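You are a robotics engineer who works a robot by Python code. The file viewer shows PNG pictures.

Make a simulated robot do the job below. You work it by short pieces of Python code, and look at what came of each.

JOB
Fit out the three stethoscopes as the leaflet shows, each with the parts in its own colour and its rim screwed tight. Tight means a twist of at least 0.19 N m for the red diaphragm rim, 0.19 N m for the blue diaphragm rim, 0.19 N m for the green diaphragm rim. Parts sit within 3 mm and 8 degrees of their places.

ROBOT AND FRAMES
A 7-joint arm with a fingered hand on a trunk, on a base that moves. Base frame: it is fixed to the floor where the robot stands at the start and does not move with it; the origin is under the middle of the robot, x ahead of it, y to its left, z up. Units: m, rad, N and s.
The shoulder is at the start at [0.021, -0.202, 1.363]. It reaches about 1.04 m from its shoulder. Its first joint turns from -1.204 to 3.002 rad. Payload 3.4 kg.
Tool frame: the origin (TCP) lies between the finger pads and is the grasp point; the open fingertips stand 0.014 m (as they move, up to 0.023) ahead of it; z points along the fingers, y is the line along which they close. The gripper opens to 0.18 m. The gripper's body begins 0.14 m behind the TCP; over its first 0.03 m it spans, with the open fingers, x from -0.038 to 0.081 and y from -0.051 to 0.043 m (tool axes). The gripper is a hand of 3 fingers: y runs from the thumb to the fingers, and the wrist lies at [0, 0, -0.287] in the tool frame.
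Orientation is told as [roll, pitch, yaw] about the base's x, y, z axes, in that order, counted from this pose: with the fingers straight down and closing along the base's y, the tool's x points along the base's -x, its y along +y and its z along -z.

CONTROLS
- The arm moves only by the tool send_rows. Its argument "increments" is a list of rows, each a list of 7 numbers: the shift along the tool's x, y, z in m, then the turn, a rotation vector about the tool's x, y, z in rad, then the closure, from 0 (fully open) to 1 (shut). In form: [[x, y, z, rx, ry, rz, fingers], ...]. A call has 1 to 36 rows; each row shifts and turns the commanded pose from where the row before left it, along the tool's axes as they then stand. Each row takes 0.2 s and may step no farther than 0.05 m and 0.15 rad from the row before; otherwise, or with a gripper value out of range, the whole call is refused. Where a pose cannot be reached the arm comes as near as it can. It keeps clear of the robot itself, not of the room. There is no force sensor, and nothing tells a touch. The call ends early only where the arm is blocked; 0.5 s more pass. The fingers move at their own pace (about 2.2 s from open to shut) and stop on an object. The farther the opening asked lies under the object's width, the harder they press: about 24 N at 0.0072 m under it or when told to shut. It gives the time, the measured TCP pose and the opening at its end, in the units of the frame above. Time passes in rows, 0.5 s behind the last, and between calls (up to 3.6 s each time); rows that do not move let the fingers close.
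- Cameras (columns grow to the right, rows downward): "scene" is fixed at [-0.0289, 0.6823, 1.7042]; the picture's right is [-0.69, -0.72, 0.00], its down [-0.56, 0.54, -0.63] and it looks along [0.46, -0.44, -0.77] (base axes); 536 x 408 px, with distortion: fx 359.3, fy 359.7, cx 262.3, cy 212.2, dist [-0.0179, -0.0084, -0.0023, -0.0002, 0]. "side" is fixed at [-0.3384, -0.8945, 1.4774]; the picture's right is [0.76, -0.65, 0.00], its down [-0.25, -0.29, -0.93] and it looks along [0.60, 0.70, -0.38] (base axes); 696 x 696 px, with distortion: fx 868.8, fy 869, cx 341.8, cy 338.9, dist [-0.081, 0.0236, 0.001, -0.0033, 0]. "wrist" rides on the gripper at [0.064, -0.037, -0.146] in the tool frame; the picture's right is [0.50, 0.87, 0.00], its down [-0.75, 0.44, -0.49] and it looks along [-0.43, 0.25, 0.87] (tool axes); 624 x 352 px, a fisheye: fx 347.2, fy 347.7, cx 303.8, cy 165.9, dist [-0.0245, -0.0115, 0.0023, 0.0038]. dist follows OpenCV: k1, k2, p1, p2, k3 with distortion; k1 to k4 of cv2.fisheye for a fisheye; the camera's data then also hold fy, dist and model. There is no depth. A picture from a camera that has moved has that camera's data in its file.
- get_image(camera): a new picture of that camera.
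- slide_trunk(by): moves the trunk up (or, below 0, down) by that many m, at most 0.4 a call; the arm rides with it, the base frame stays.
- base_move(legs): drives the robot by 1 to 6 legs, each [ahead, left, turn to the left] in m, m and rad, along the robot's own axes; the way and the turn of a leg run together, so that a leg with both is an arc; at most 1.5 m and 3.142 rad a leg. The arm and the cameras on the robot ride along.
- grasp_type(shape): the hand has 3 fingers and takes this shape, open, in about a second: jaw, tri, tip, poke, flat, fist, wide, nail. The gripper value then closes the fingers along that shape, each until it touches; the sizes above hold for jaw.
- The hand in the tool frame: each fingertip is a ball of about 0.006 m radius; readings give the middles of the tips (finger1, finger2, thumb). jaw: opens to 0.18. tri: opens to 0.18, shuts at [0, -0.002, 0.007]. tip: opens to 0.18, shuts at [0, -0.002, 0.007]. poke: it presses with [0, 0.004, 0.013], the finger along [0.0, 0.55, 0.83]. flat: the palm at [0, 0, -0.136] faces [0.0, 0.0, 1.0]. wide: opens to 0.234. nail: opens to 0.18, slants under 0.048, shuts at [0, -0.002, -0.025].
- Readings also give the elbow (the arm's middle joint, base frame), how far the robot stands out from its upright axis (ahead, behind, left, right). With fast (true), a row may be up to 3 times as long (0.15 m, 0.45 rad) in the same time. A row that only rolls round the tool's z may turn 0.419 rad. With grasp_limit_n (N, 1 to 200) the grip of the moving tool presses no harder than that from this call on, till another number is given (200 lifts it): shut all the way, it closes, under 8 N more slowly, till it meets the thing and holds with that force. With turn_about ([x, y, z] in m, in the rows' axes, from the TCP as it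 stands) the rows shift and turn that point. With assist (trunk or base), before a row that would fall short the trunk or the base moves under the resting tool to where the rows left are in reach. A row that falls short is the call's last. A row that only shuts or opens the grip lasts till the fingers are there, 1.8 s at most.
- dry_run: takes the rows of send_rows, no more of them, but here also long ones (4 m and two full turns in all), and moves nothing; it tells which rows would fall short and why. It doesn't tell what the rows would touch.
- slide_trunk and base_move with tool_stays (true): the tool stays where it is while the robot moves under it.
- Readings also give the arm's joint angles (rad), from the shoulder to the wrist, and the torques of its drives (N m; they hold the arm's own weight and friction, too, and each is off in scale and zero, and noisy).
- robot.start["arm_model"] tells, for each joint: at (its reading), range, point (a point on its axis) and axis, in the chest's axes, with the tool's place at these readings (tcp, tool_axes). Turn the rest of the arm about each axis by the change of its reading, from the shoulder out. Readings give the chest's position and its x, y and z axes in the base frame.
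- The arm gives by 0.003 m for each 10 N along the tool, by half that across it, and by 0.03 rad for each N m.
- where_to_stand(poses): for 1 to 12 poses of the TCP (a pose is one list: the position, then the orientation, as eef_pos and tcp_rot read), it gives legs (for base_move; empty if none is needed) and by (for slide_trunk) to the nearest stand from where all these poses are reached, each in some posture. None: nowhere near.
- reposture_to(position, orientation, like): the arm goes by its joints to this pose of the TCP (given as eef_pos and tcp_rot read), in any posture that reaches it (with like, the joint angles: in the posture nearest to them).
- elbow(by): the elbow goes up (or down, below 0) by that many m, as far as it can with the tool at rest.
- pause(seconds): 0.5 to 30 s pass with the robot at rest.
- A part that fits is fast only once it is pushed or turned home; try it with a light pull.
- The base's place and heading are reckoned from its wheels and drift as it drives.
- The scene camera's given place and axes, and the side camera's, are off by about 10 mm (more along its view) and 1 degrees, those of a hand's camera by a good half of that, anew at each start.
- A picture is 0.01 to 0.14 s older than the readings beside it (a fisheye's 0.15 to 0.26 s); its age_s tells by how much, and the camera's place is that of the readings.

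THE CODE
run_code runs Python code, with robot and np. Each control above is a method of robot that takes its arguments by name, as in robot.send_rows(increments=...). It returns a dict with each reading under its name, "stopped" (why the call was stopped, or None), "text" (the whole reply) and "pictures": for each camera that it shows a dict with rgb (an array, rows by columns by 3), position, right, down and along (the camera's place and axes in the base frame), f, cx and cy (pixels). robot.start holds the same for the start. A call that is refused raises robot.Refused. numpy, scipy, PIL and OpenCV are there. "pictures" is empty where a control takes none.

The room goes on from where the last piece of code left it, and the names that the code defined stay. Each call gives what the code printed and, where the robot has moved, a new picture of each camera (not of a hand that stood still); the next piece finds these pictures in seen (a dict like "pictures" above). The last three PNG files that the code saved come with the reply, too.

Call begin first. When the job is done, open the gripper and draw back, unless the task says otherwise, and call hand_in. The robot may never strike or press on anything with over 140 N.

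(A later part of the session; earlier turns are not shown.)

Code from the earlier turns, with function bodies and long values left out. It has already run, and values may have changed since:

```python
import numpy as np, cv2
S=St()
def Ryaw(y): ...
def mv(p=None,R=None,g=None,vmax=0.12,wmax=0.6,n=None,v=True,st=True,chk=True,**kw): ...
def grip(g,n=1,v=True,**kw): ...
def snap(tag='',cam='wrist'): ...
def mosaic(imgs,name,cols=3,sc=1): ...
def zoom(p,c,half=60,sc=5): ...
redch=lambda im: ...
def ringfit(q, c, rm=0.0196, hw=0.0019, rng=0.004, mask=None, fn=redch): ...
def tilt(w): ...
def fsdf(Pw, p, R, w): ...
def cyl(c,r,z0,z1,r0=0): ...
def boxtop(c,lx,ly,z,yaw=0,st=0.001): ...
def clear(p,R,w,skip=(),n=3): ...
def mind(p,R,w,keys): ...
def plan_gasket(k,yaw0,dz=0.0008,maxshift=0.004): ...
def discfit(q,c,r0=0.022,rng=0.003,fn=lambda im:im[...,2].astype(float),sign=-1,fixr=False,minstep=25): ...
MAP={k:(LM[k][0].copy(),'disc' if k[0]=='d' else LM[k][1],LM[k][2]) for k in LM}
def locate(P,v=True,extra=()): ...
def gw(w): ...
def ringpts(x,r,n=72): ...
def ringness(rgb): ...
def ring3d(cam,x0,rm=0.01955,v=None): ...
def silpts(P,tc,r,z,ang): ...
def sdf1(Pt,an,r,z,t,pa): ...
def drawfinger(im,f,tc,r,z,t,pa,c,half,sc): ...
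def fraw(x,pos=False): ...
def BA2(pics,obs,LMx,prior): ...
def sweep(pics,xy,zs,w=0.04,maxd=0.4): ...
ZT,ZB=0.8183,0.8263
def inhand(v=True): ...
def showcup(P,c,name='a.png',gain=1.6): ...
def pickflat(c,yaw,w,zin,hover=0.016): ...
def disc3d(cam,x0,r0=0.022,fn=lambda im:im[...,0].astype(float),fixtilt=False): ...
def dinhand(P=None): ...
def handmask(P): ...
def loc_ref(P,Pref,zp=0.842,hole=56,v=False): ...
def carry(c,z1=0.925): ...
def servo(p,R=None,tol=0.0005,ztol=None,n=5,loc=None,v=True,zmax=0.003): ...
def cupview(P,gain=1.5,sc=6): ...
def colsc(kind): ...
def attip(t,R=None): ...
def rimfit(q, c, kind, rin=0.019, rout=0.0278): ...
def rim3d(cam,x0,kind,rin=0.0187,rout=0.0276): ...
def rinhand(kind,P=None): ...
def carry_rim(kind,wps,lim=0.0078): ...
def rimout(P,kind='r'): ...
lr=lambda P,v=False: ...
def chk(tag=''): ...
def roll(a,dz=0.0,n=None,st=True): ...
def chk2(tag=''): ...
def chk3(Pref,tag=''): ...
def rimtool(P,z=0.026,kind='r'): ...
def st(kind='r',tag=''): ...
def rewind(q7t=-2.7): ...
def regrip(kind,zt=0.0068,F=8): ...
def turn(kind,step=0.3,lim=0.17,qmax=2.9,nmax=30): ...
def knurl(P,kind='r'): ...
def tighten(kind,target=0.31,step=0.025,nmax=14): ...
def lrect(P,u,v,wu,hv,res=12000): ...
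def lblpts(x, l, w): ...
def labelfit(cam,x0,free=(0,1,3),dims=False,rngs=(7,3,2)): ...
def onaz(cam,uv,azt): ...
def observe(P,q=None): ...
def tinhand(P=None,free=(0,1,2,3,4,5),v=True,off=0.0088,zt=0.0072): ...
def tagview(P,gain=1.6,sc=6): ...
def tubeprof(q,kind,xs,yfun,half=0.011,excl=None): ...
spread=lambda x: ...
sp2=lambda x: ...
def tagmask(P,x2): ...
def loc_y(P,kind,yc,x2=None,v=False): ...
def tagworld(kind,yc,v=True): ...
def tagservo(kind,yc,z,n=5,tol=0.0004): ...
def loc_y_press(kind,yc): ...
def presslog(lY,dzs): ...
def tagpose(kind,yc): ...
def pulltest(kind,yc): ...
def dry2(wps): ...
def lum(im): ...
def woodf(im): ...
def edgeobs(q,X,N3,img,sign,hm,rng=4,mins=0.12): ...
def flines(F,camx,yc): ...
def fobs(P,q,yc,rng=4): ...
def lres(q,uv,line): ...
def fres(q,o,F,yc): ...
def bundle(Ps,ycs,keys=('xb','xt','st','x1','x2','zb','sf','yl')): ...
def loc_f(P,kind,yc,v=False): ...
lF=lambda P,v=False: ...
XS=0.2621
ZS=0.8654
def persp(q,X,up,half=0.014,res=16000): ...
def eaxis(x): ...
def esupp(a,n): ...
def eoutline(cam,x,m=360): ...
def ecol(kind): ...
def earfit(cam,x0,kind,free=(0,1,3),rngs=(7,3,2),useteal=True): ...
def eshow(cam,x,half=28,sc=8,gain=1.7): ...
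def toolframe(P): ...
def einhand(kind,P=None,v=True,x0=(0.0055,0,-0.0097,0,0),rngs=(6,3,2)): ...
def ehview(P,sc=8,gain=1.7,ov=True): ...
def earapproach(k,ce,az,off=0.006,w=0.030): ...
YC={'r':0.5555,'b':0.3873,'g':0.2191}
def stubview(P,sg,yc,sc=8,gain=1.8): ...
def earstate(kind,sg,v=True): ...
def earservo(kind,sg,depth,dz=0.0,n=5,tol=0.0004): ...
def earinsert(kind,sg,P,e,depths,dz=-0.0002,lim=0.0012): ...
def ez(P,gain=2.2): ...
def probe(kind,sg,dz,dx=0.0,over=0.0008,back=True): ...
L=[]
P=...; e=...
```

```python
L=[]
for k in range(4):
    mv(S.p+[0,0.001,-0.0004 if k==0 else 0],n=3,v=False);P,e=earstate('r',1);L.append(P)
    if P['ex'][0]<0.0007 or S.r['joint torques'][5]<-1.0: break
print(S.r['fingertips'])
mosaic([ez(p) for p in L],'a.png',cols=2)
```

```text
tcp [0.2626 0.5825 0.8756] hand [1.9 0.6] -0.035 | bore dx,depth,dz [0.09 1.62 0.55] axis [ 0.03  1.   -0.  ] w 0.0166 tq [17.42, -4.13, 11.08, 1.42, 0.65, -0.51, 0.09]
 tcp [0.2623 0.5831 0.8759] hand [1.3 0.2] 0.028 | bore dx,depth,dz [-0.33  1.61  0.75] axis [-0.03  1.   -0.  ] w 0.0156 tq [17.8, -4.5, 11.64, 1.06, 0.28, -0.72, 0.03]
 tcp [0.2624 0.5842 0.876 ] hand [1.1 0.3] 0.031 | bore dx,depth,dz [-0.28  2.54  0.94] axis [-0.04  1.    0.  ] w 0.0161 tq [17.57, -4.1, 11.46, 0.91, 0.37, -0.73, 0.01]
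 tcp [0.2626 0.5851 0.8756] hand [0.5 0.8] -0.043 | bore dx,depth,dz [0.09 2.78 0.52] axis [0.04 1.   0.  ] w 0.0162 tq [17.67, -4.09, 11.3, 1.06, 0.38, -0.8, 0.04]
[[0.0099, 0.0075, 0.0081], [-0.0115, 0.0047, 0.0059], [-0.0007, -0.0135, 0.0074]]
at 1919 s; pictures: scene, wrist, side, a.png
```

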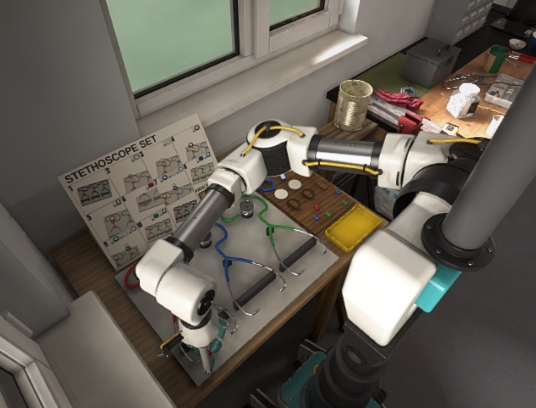

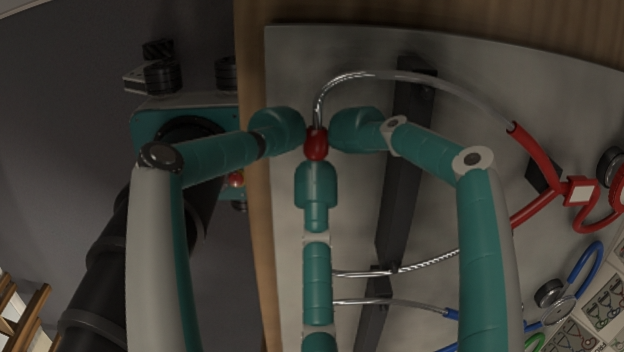

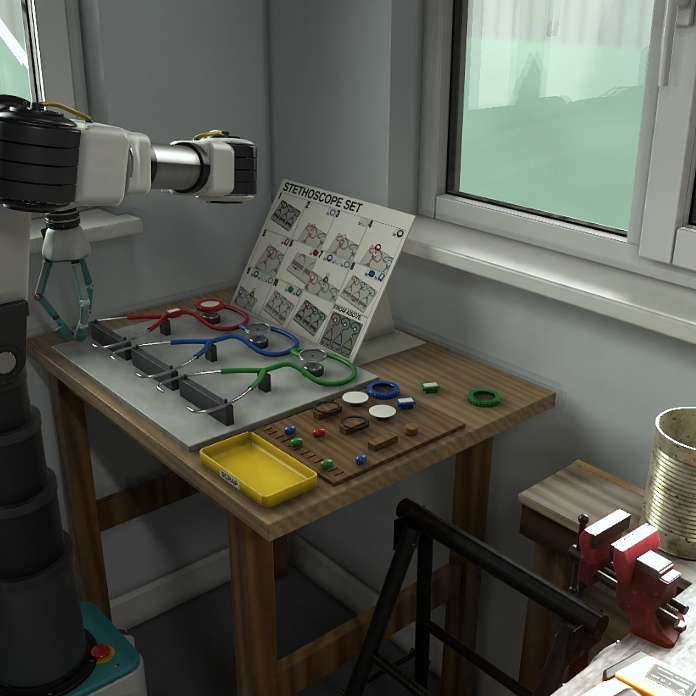

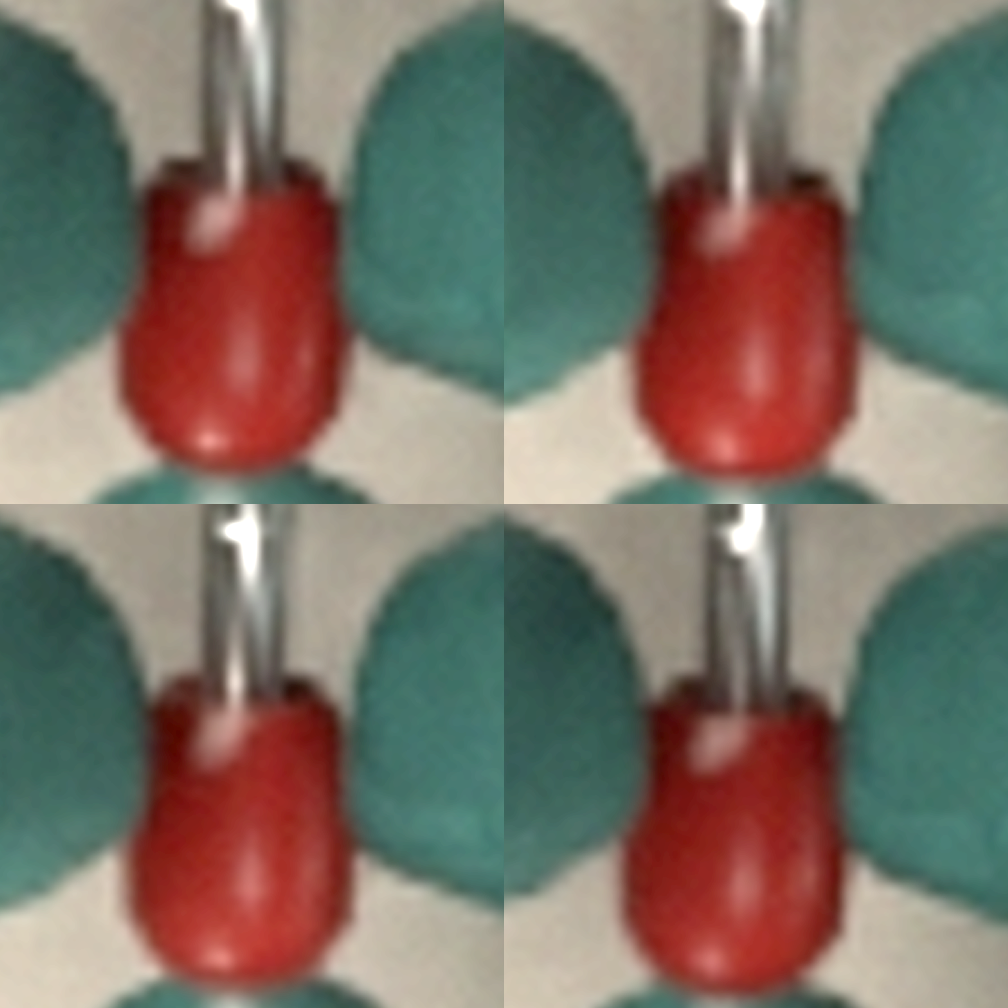

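```python
L=[]
grip(S.g,1,grasp_limit_n=8);P,e=earstate('r',1);L.append(P)
for k in range(5):
    mv(S.p+[0,0.0013,np.clip((-0.0002-e[2])*0.6,-0.0005,0.0005)],n=3,v=False);P,e=earstate('r',1);L.append(P)
    if P['ex'][0]<-0.0007 or S.r['joint torques'][5]<-2.2: break
print(S.r['fingertips'])
mosaic([ez(p) for p in L],'a.png',cols=3)
```

```text
g 0.9299999999999999 w 0.016 [[0.01, 0.0063, 0.0064], [-0.0088, 0.0055, 0.0059], [-0.0002, -0.0125, 0.0058]]
 tcp [0.2626 0.5842 0.8757] hand [0.9 0.5] -0.037 | bore dx,depth,dz [0.33 2.33 0.63] axis [0.03 1.   0.  ] w 0.016 tq [17.2, -5.07, 11.42, 0.81, 0.26, -1.08, 0.01]
 tcp [0.2626 0.5851 0.8755] hand [0.8 0.3] -0.094 | bore dx,depth,dz [0.97 3.05 0.35] axis [ 0.09  1.   -0.  ] w 0.016 tq [17.55, -5.46, 11.87, 0.86, 0.08, -1.65, 0.02]
 tcp [0.2624 0.5858 0.8754] hand [0.3 0.3] 0.012 | bore dx,depth,dz [-0.15  3.29  0.3 ] axis [-0.02  1.   -0.  ] w 0.0155 tq [17.06, -5.83, 12.13, 0.46, -0.1, -2.0, 0.03]
 tcp [0.2623 0.5869 0.8751] hand [0.3 0.4] 0.026 | bore dx,depth,dz [-0.52  4.33 -0.09] axis [-0.03  1.   -0.  ] w 0.0161 tq [17.5, -5.43, 12.84, 0.5, -0.19, -2.22, 0.0]
[[0.0092, 0.0072, 0.0052], [-0.0101, 0.0057, 0.0063], [-0.0001, -0.0126, 0.0059]]
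at 1930 s; pictures: scene, wrist, side, a.png
```

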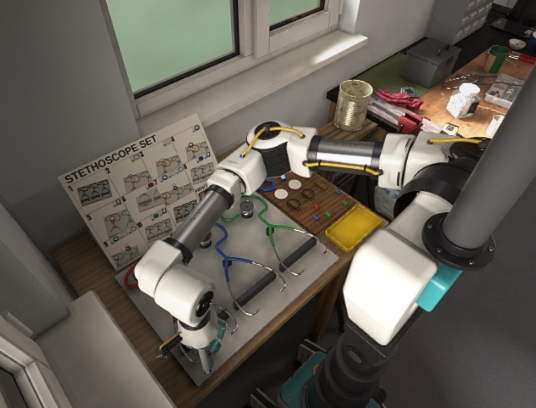

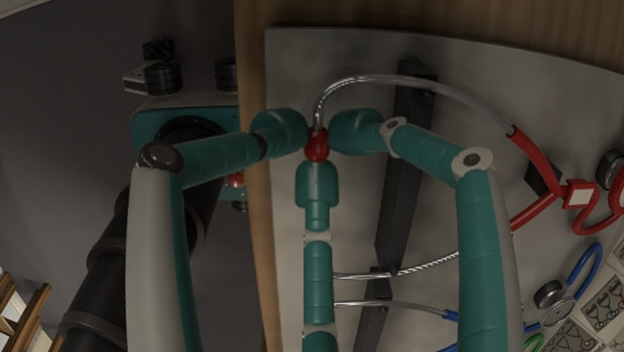

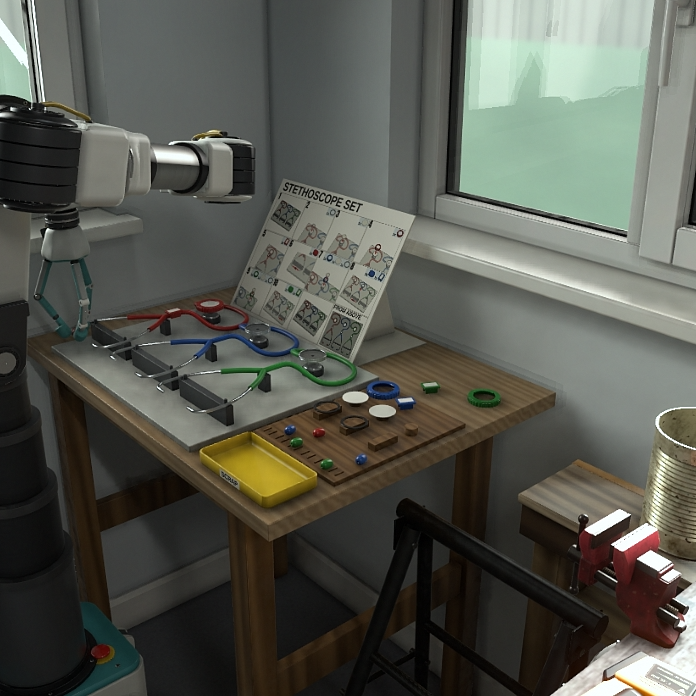

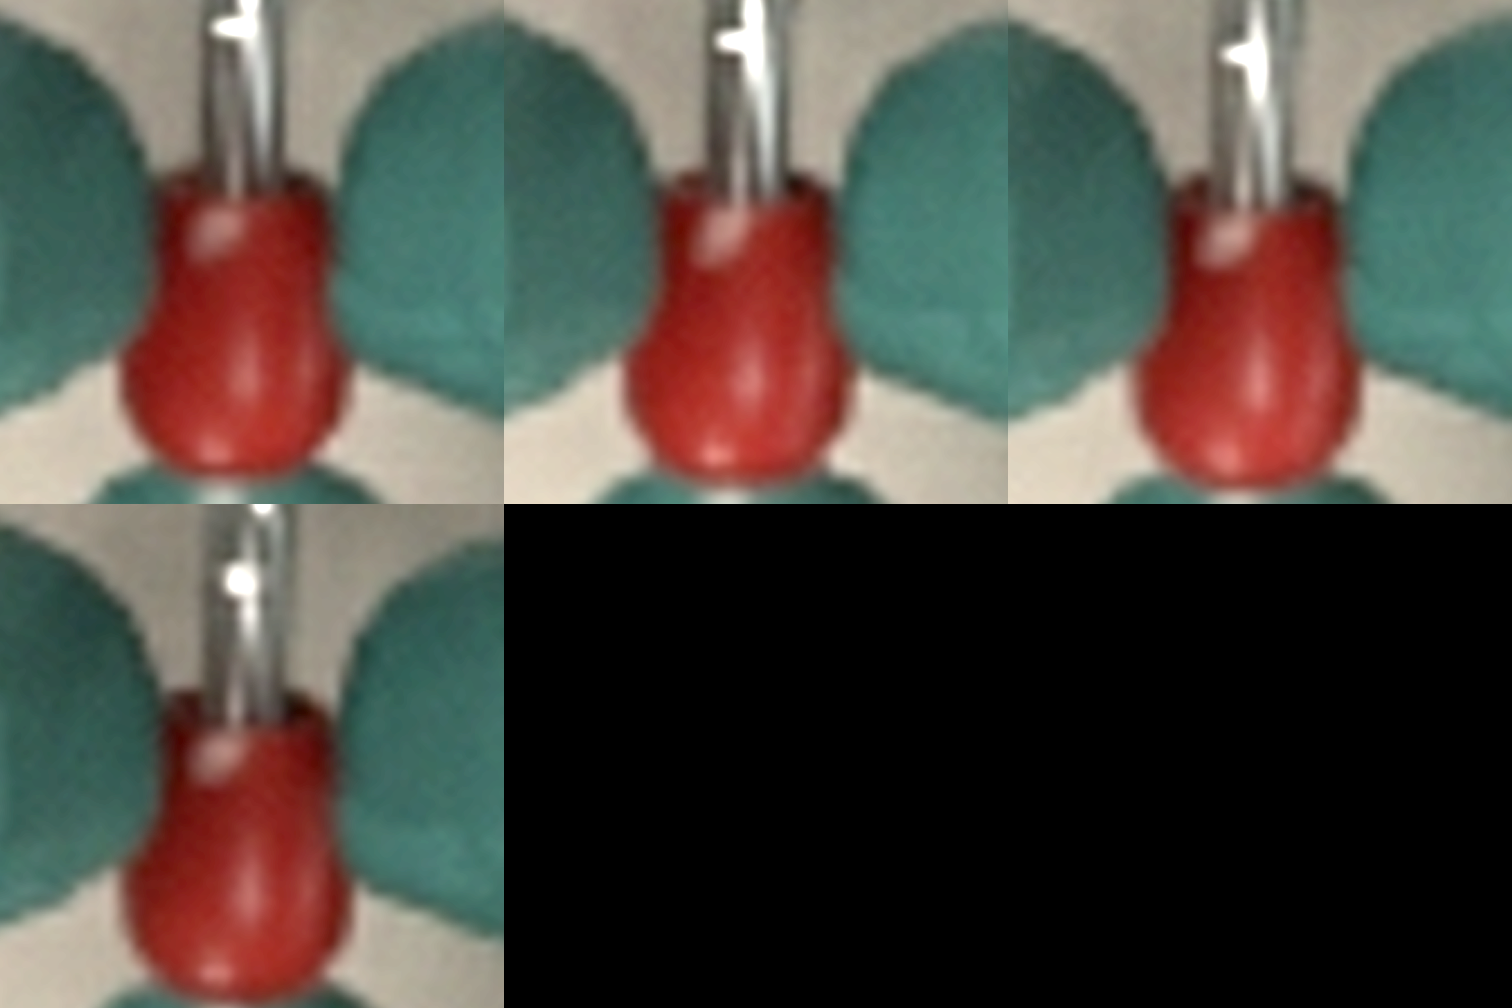

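```python
L=[P]
for k in range(3):
    mv(S.p+[0,-0.0018,0],n=3,v=False);P,e=earstate('r',1);L.append(P)
    if S.r['joint torques'][5]>0.2: break
def ez2(P,gain=2.0):
    im,f=zoom(P,(318,128),33,7);return np.clip(255*(np.clip(im*gain/255,0,1))**0.8,0,255).astype(np.uint8)
mosaic([ez2(p) for p in L],'a.png',cols=4)
```

```text
tcp [0.2626 0.5863 0.8751] hand [0.9 0.6] 0.085 | bore dx,depth,dz [-0.97  4.4   0.02] axis [-0.09  1.    0.  ] w 0.0161 tq [17.36, -4.56, 11.75, 1.09, 0.12, -1.48, 0.01]
 tcp [0.2628 0.5848 0.8752] hand [2.3 0.7] 0.024 | bore dx,depth,dz [-0.29  4.26  0.1 ] axis [-0.03  1.   -0.  ] w 0.015 tq [16.87, -4.36, 10.67, 1.29, 0.39, -0.88, 0.01]
 tcp [0.2625 0.585  0.8751] hand [2.6 0.4] 0.049 | bore dx,depth,dz [-0.52  4.75 -0.02] axis [-0.05  1.    0.  ] w 0.016 tq [16.85, -3.85, 9.6, 1.66, 0.8, -0.08, 0.0]
at 1938 s; pictures: scene, wrist, side, a.png
```

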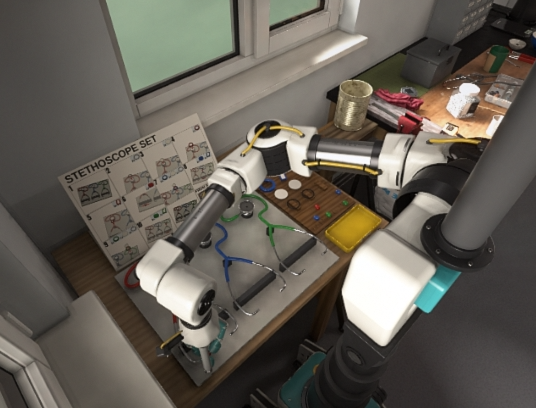

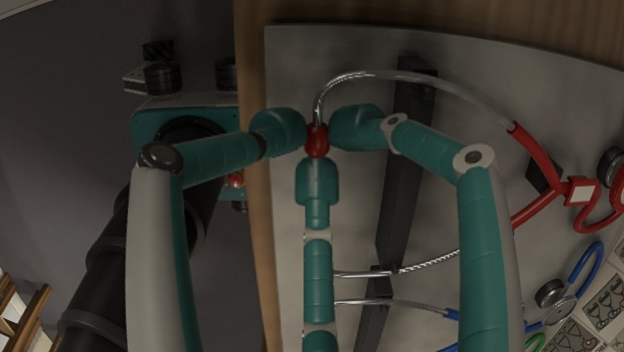

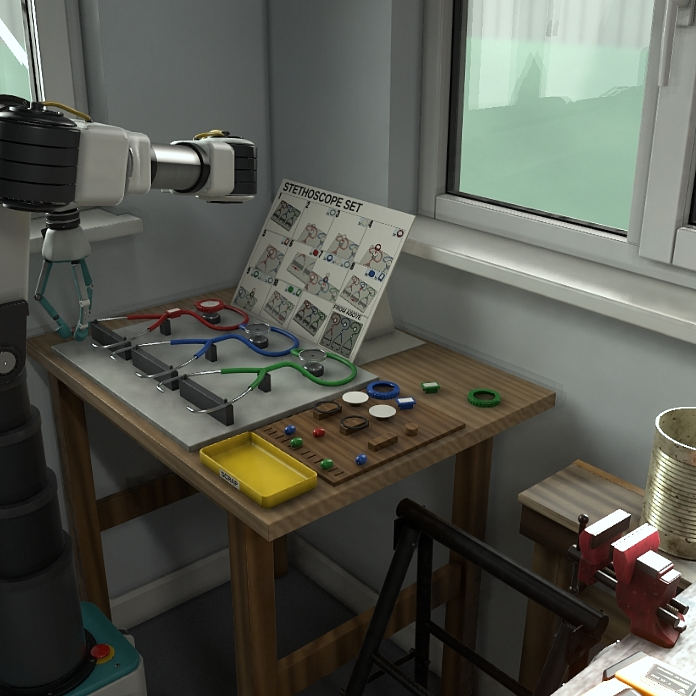

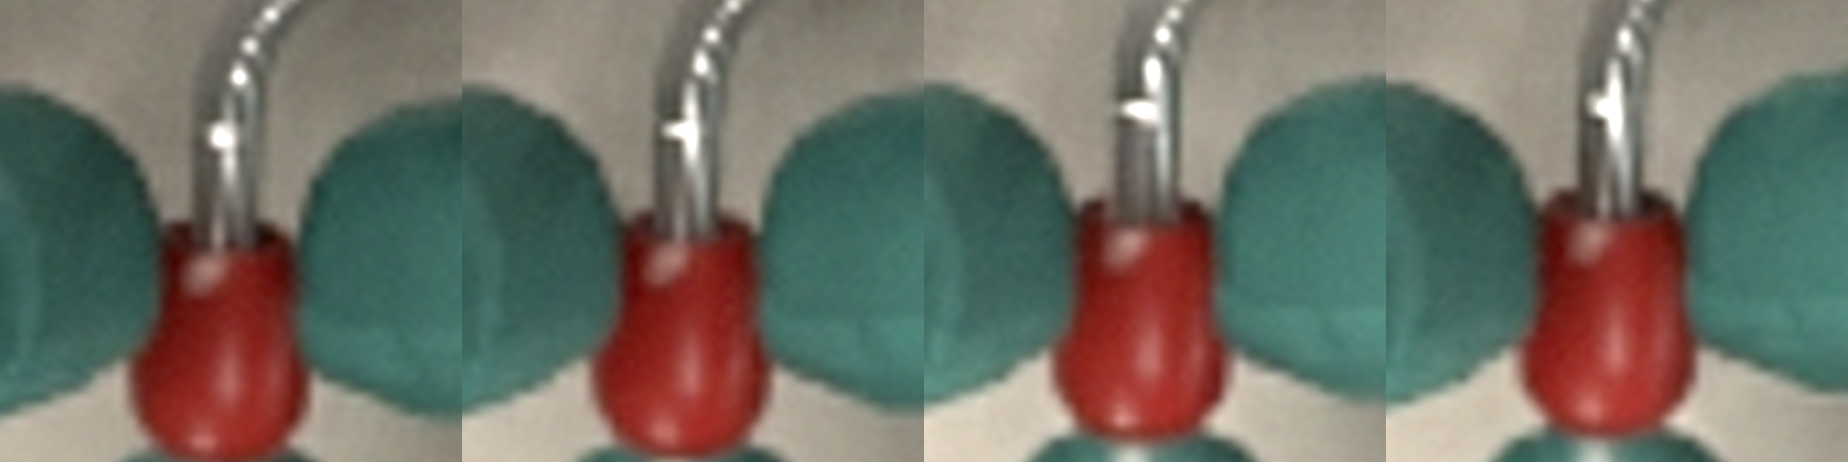

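```python
L=[]
grip(S.g,1,v=False,grasp_limit_n=22)
def pushon(kind,sg,P,e,steps,tmax=5.5,t60=0.07):
    LL=[]
    for dy in steps:
        mv(S.p+[0,sg*dy,np.clip((-0.0001-e[2])*0.5,-0.0004,0.0004)],n=4,v=False);x_=P['ex']
        P=snap();pt,Rt=loc_f(P,kind,YC[kind]);M=toolframe(P)[1];P,x=einhand(kind,P,False,x0=np.r_[x_[:3],0,0]);LL.append(P)
        if x is None: print('no fit');break
        cw=pt+Rt@M.T@x[:3];e=np.array([cw[0]-XS,sg*(cw[1]-YC[kind])+0.009-0.0363,cw[2]-ZS]);P['e']=e
        print(' cmd y %.4f'%S.p[1],'tcp',np.round(pt,4),'hand',np.round(x[:2]*1000,1),'dx,depth,dz',np.round(e*1000,1),'tq',S.r['joint torques'])
        if x[0]<-0.0025 or np.hypot(S.r['joint torques'][5]-t60,S.r['joint torques'][4]-0.67)>tmax: break
    return LL,P,e
L,P,e=pushon('r',1,P,e,[0.004,0.003,0.002,0.002,0.002,0.002])
print(S.r['fingertips'])
mosaic([ez2(p) for p in L],'a.png',cols=3)
```

```text
cmd y 0.5916 tcp [0.2623 0.5858 0.8749] hand [2.1 0.2] dx,depth,dz [-0.1  5.1 -0.2] tq [16.68, -5.08, 11.51, 0.72, 0.0, -1.68, 0.01]
 cmd y 0.5946 tcp [0.2625 0.5882 0.8755] hand [1.8 0.5] dx,depth,dz [-0.2  7.3  0.4] tq [17.83, -4.87, 12.24, 0.24, -0.38, -1.88, 0.04]
 cmd y 0.5966 tcp [0.2627 0.5905 0.875 ] hand [1.3 0.6] dx,depth,dz [-0.1  9.  -0.1] tq [17.71, -5.05, 11.82, -0.17, -0.69, -1.88, 0.05]
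 cmd y 0.5986 tcp [0.2625 0.5917 0.8749] hand [1.1 0.4] dx,depth,dz [-0.  10.  -0.2] tq [16.94, -5.71, 12.68, 0.13, -0.48, -2.6, 0.03]
 cmd y 0.6006 tcp [0.2627 0.5926 0.8749] hand [0.1 0.4] dx,depth,dz [ 0.2  9.8 -0.2] tq [17.15, -6.5, 13.38, 0.01, -0.74, -3.31, 0.02]
 cmd y 0.6026 tcp [0.2623 0.5922 0.8749] hand [-0.9  0.1] dx,depth,dz [ 0.1  8.4 -0.2] tq [16.67, -8.11, 13.9, 0.12, -0.61, -4.1, 0.04]
[[0.0092, 0.0061, 0.0056], [-0.0103, 0.0055, 0.0065], [0.0001, -0.0113, 0.0057]]
at 1962 s; pictures: scene, wrist, side, a.png
```

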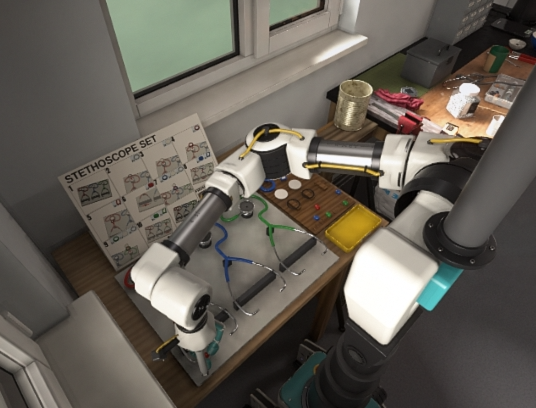

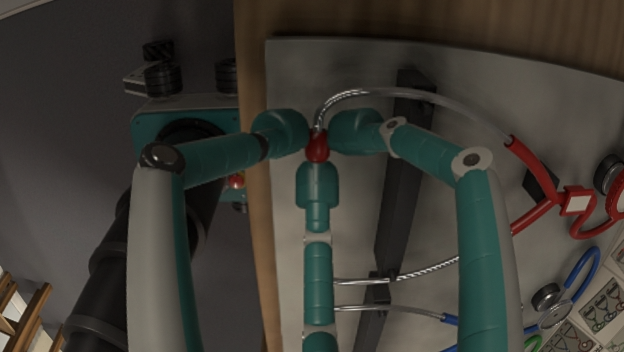

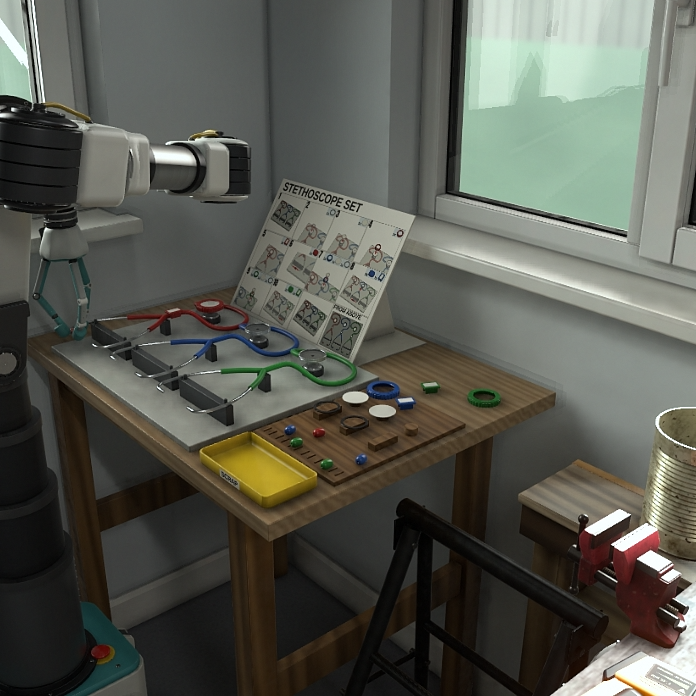

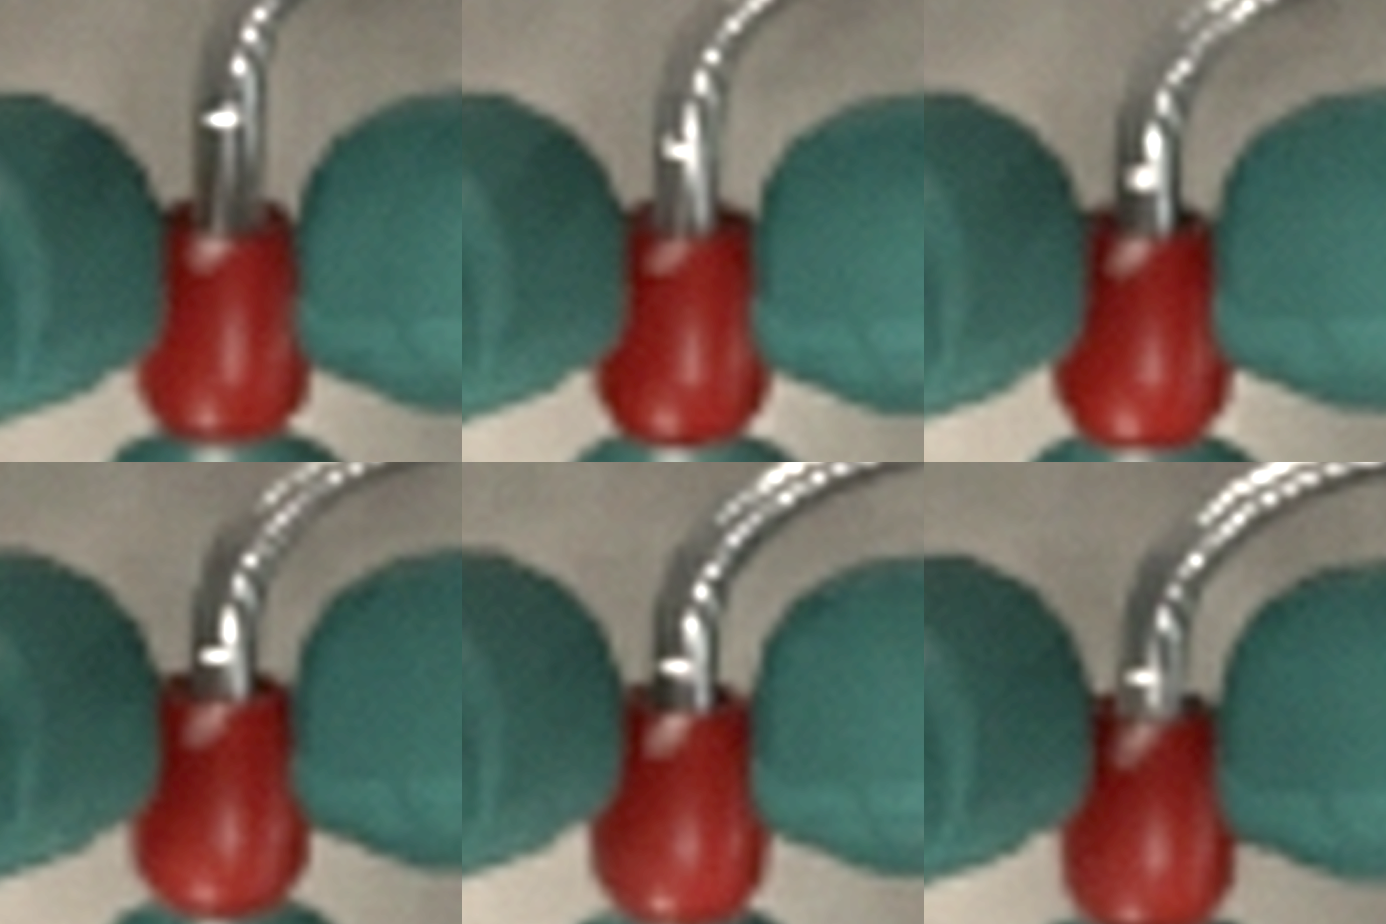

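```python
def earrelease(kind,sg,back):
    mv(S.p+[0,-sg*back,0],vmax=0.02,v=False);print('tq',S.r['joint torques'])
    grip(gw(0.028),2,grasp_limit_n=5);mv(S.p+[0,-sg*0.006,0],vmax=0.02,v=False);mv(S.p+[0,0,0.028],vmax=0.04,v=False);grip(gw(0.06),2,v=False)
    return earcheck(kind)
def earcheck(kind,sgs=(1,-1)):
    P=snap();yc=YC[kind];loc_f(P,kind,yc);ims=[]
    for sg in sgs:
        x0=[XS,yc+sg*0.0372,ZS,sg*np.pi/2]
        try: x,n=earfit(P['q'],x0,kind)
        except Exception: x=None
        if x is not None: print(sg,'dx %.1f  y from centre %.1f mm, yaw err %.3f'%((x[0]-XS)*1000,sg*(x[1]-yc)*1000,x[3]-sg*np.pi/2),n);ims.append(eshow(P['q'],x,26,8))
    if ims: mosaic(ims,'a.png',cols=2)
    return P
P=earrelease('r',1,0.0105)
```

```text
tq [17.13, -3.19, 9.91, 0.82, 0.14, -0.51, 0.01]
g 0.8444444444444444 w 0.0277 [[0.0176, 0.0095, 0.0074], [-0.0174, 0.0103, 0.0066], [0.0003, -0.0202, 0.0076]]
1 dx 0.1  y from centre 37.1 mm, yaw err 0.031 (58, -0.97, 0.09)
at 1976 s; pictures: scene, wrist, side, a.png
```

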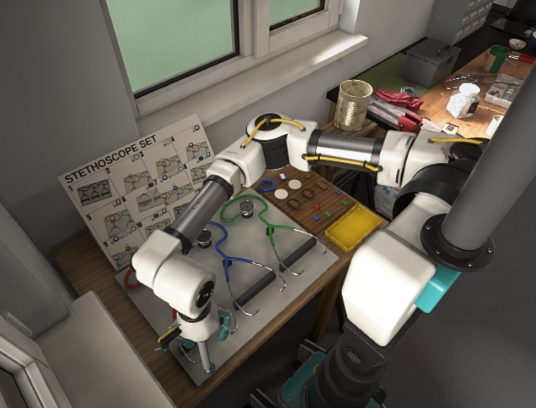

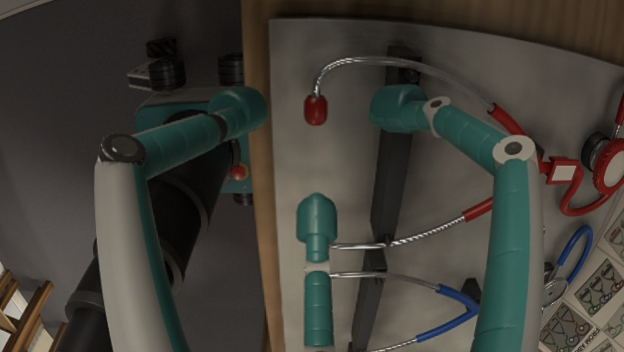

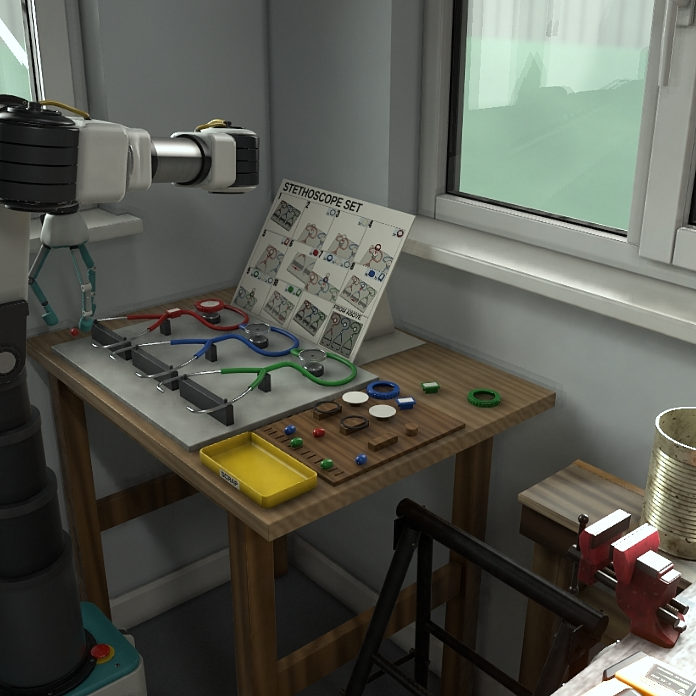

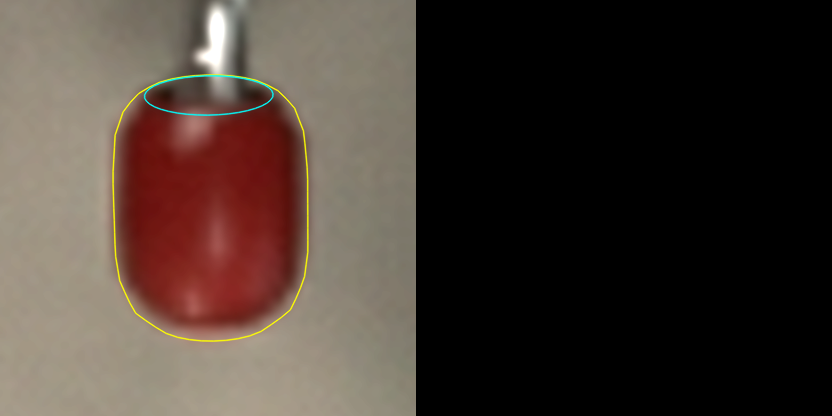

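```python
mv([0.285,0.575,0.905],Ryaw(2.9),v=False);P=snap();loc_f(P,'r',YC['r']);x,n=earfit(P['q'],[XS,YC['r']+0.0372,ZS,np.pi/2],'r',free=(1,2,3,4));print(np.round(x,4),n);x,n=earfit(P['q'],[XS,YC['r']+0.0372,ZS,np.pi/2],'r',free=(1,2,4));print(np.round(x,4),n)
imA=eshow(P['q'],x,30,8)
mv([0.37,0.30,0.915],Ryaw(2.6),v=False)
def earpick(k,ce,az,off=0.0036):
    gp,gR=earapproach(k,ce,az,off=off,w=0.026)
    mv(S.p-[0,0,0.02],vmax=0.015,v=False);P=servo(gp,gR,tol=0.0006,ztol=0.0004,n=5,zmax=0.002);locate(P);print(P['tcp'][0],gp)
    P,x=einhand(k[1],P,x0=(off,0,-0.0097,0,0));return P
def earclose(k):
    MAP.pop(k,None);LL=[]
    for w in [0.020,0.0162,0.0126]:
        grip(gw(w),2,v=False,grasp_limit_n=3);LL.append(einhand(k[1],x0=(0.003,0,-0.0097,0,0))[0])
    mv(S.p+[0,0,0.005],vmax=0.01,v=False);LL.append(einhand(k[1],x0=(0.003,0,-0.0097,0,0))[0])
    S.r=robot.pause(seconds=10);LL.append(einhand(k[1],x0=(0.003,0,-0.0097,0,0))[0]);return LL
P=earpick('er1',[0.4037,0.0348],-0.26)
mosaic([imA,ehview(P)],'a.png',cols=2)
```

```text
[ 0.2621  0.5926  0.8664  1.6649 -0.1943] (62, -0.89, 0.09)
[ 0.2621  0.5927  0.8664  1.5708 -0.089 ] (62, -0.83, 0.09)
  servo err mm [-2.43  2.07 -7.51] mrad [-4.6 -3.8 -9.7]
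Traceback (most recent call last):
  File "code151", line 14, in <module>
    P=earpick('er1',[0.4037,0.0348],-0.26)
  File "code151", line 5, in earpick
    gp,gR=earapproach(k,ce,az,off=off,w=0.026)
          ~~~~~~~~~~~^^^^^^^^^^^^^^^^^^^^^^^^^
  File "code135", line 17, in earapproach
    servo(gp+[0,0,0.02],gR,tol=0.0008,ztol=0.001,n=3,zmax=0.012);return gp,gR
    ~~~~~^^^^^^^^^^^^^^^^^^^^^^^^^^^^^^^^^^^^^^^^^^^^^^^^^^^^^^^
  File "code67", line 10, in servo
    assert np.linalg.norm(e)<0.008
           ^^^^^^^^^^^^^^^^^^^^^^^
AssertionError
at 1998 s; pictures: scene, wrist, side
```

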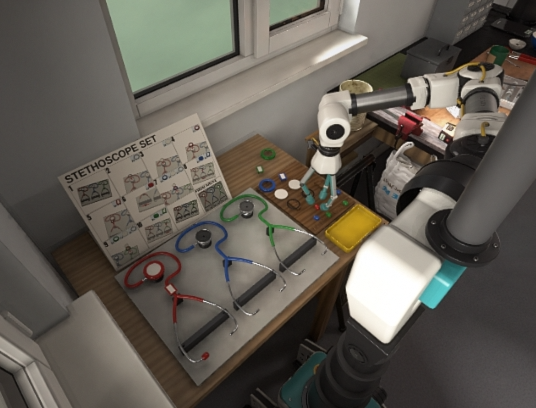

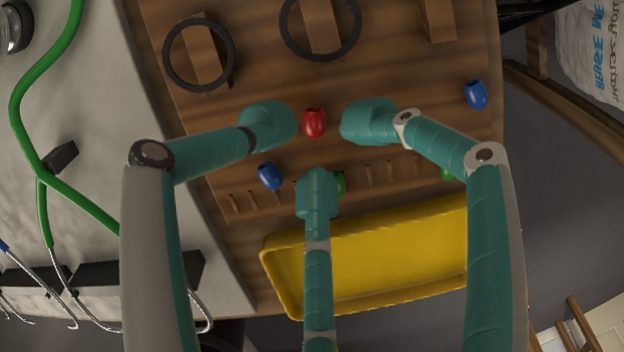

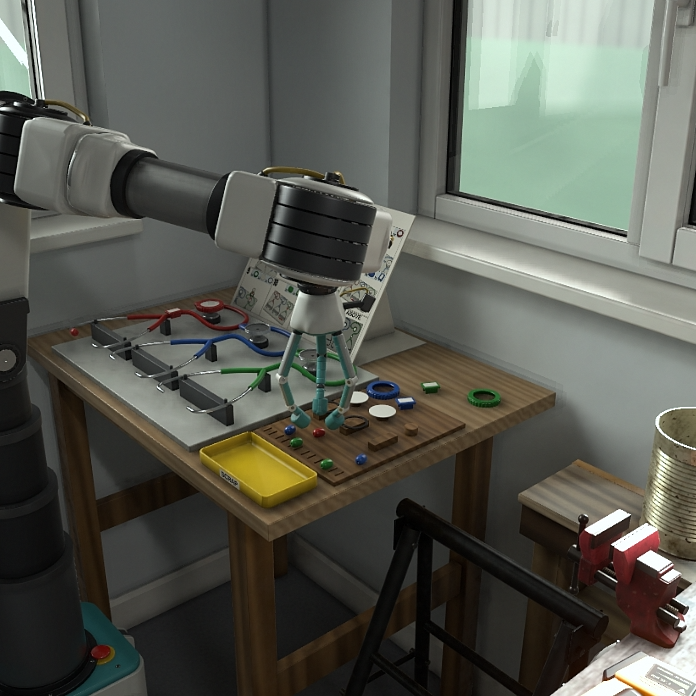

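```python
def earapproach(k,ce,az,off=0.006,w=0.030):
    ce=np.array([ce[0],ce[1],ZB+0.007]);MAP[k]=(ce,k[1],0.009);gR=Ryaw(2.618+az);a=np.array([np.cos(az),np.sin(az),0]);gp=ce-off*a+[0,0,0.0097]
    if np.linalg.norm(S.p[:2]-gp[:2])>0.02: mv([gp[0],gp[1],0.90],gR,vmax=0.1,v=False)
    grip(gw(w),2,v=False,grasp_limit_n=3);mv([gp[0],gp[1],0.868],gR,vmax=0.04,v=False)
    servo(gp+[0,0,0.02],gR,tol=0.0008,ztol=0.001,n=3,zmax=0.006);return gp,gR
P=earpick('er1',[0.4037,0.0348],-0.26);print(S.r['joint torques'])
mosaic([imA,ehview(P)],'a.png',cols=2)
```

```text
servo err mm [-2.41  2.23 -0.3 ] mrad [-5.2 -2.8 -9.7]
  servo err mm [0.17 0.45 0.69] mrad [-1.   1.4 -1.1]
  servo err mm [-0.48 -0.04  0.73] mrad [0.6 2.3 8.4]
  servo err mm [-0.3   0.08 -0.03] mrad [-0.   1.   9.2]
  loc {'eb1': 0.1, 'eb2': 0.1} d [-0.3  0.2 -0.2  0.4 -0.5  0.2]
[0.4005 0.0356 0.843 ] [0.4002 0.0357 0.843 ]
ear in hand (array([ 3.28,  0.32, -9.7 ]), 0.062) (64, -0.45, 0.14) w 0.026 [19.8 20.  19.6]
[13.49, 4.18, 9.18, 1.72, 0.69, 0.04, 0.03]
at 2022 s; pictures: scene, wrist, side, a.png
```

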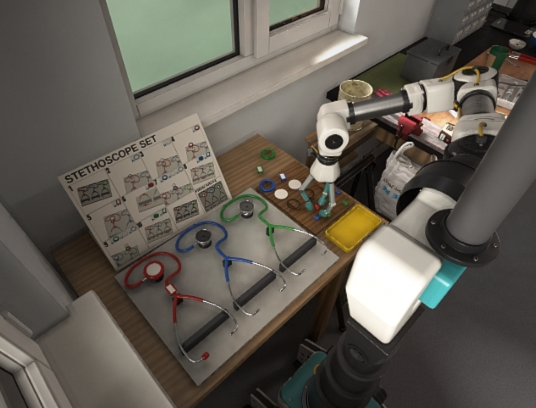

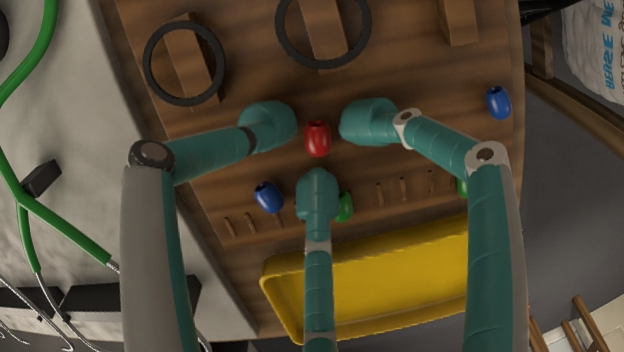

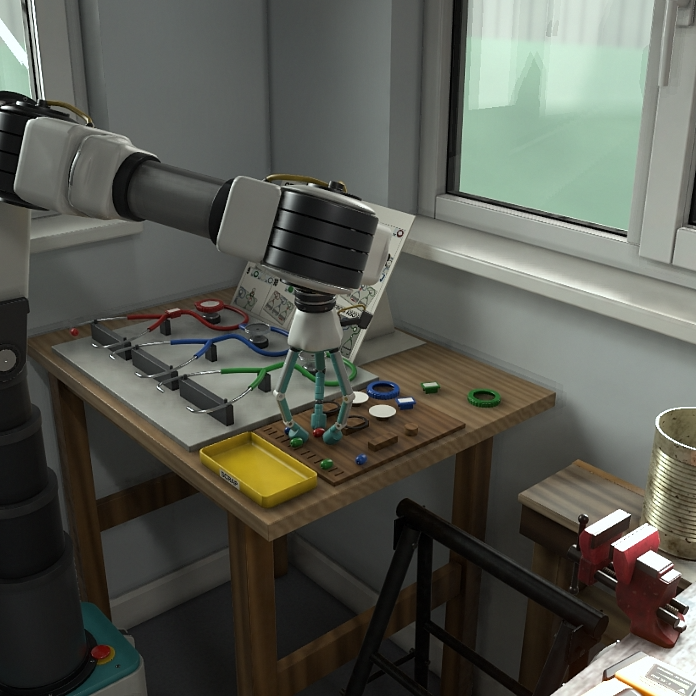

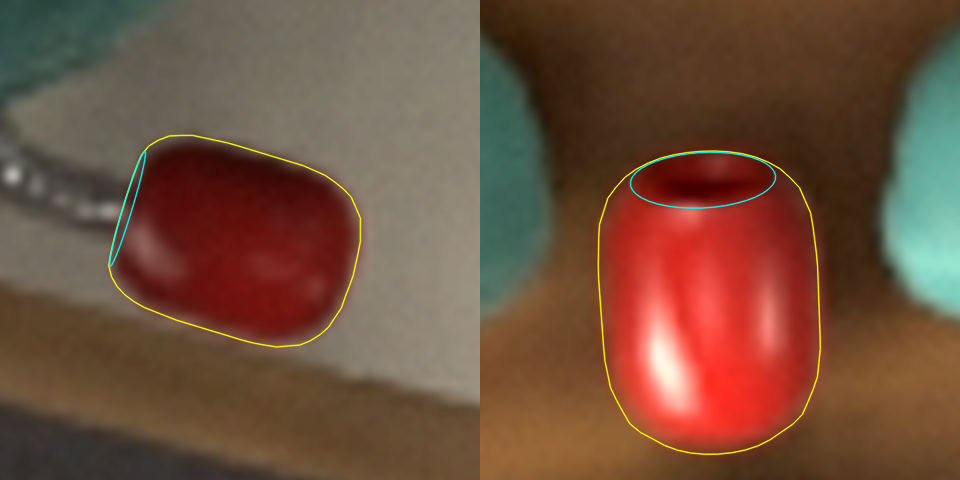

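```python
L=[P]+earclose('er1')
mosaic([ehview(p,ov=False) for p in L],'a.png',cols=3)
```

```text
ear in hand (array([ 2.19, -0.46, -9.7 ]), 0.023) (46, -0.43, 0.23) w 0.0173 [15.7 15.3 14.1]
ear in hand (array([ 2.66, -0.31, -9.7 ]), 0.029) (42, -0.1, 0.3) w 0.0168 [14.1 13.9 13.2]
ear in hand (array([ 2.76, -0.45, -9.7 ]), -0.021) (39, -0.05, 0.23) w 0.0146 [13.8 11.5 12. ]
ear in hand (array([ 2.67, -0.05, -9.7 ]), 0.042) (40, -0.24, 0.21) w 0.0163 [14.3 11.5 12.8]
ear in hand (array([ 2.56,  0.04, -9.7 ]), 0.008) (42, -0.38, 0.36) w 0.0144 [12.7 11.5 12.8]
at 2042 s; pictures: scene, wrist, side, a.png
```

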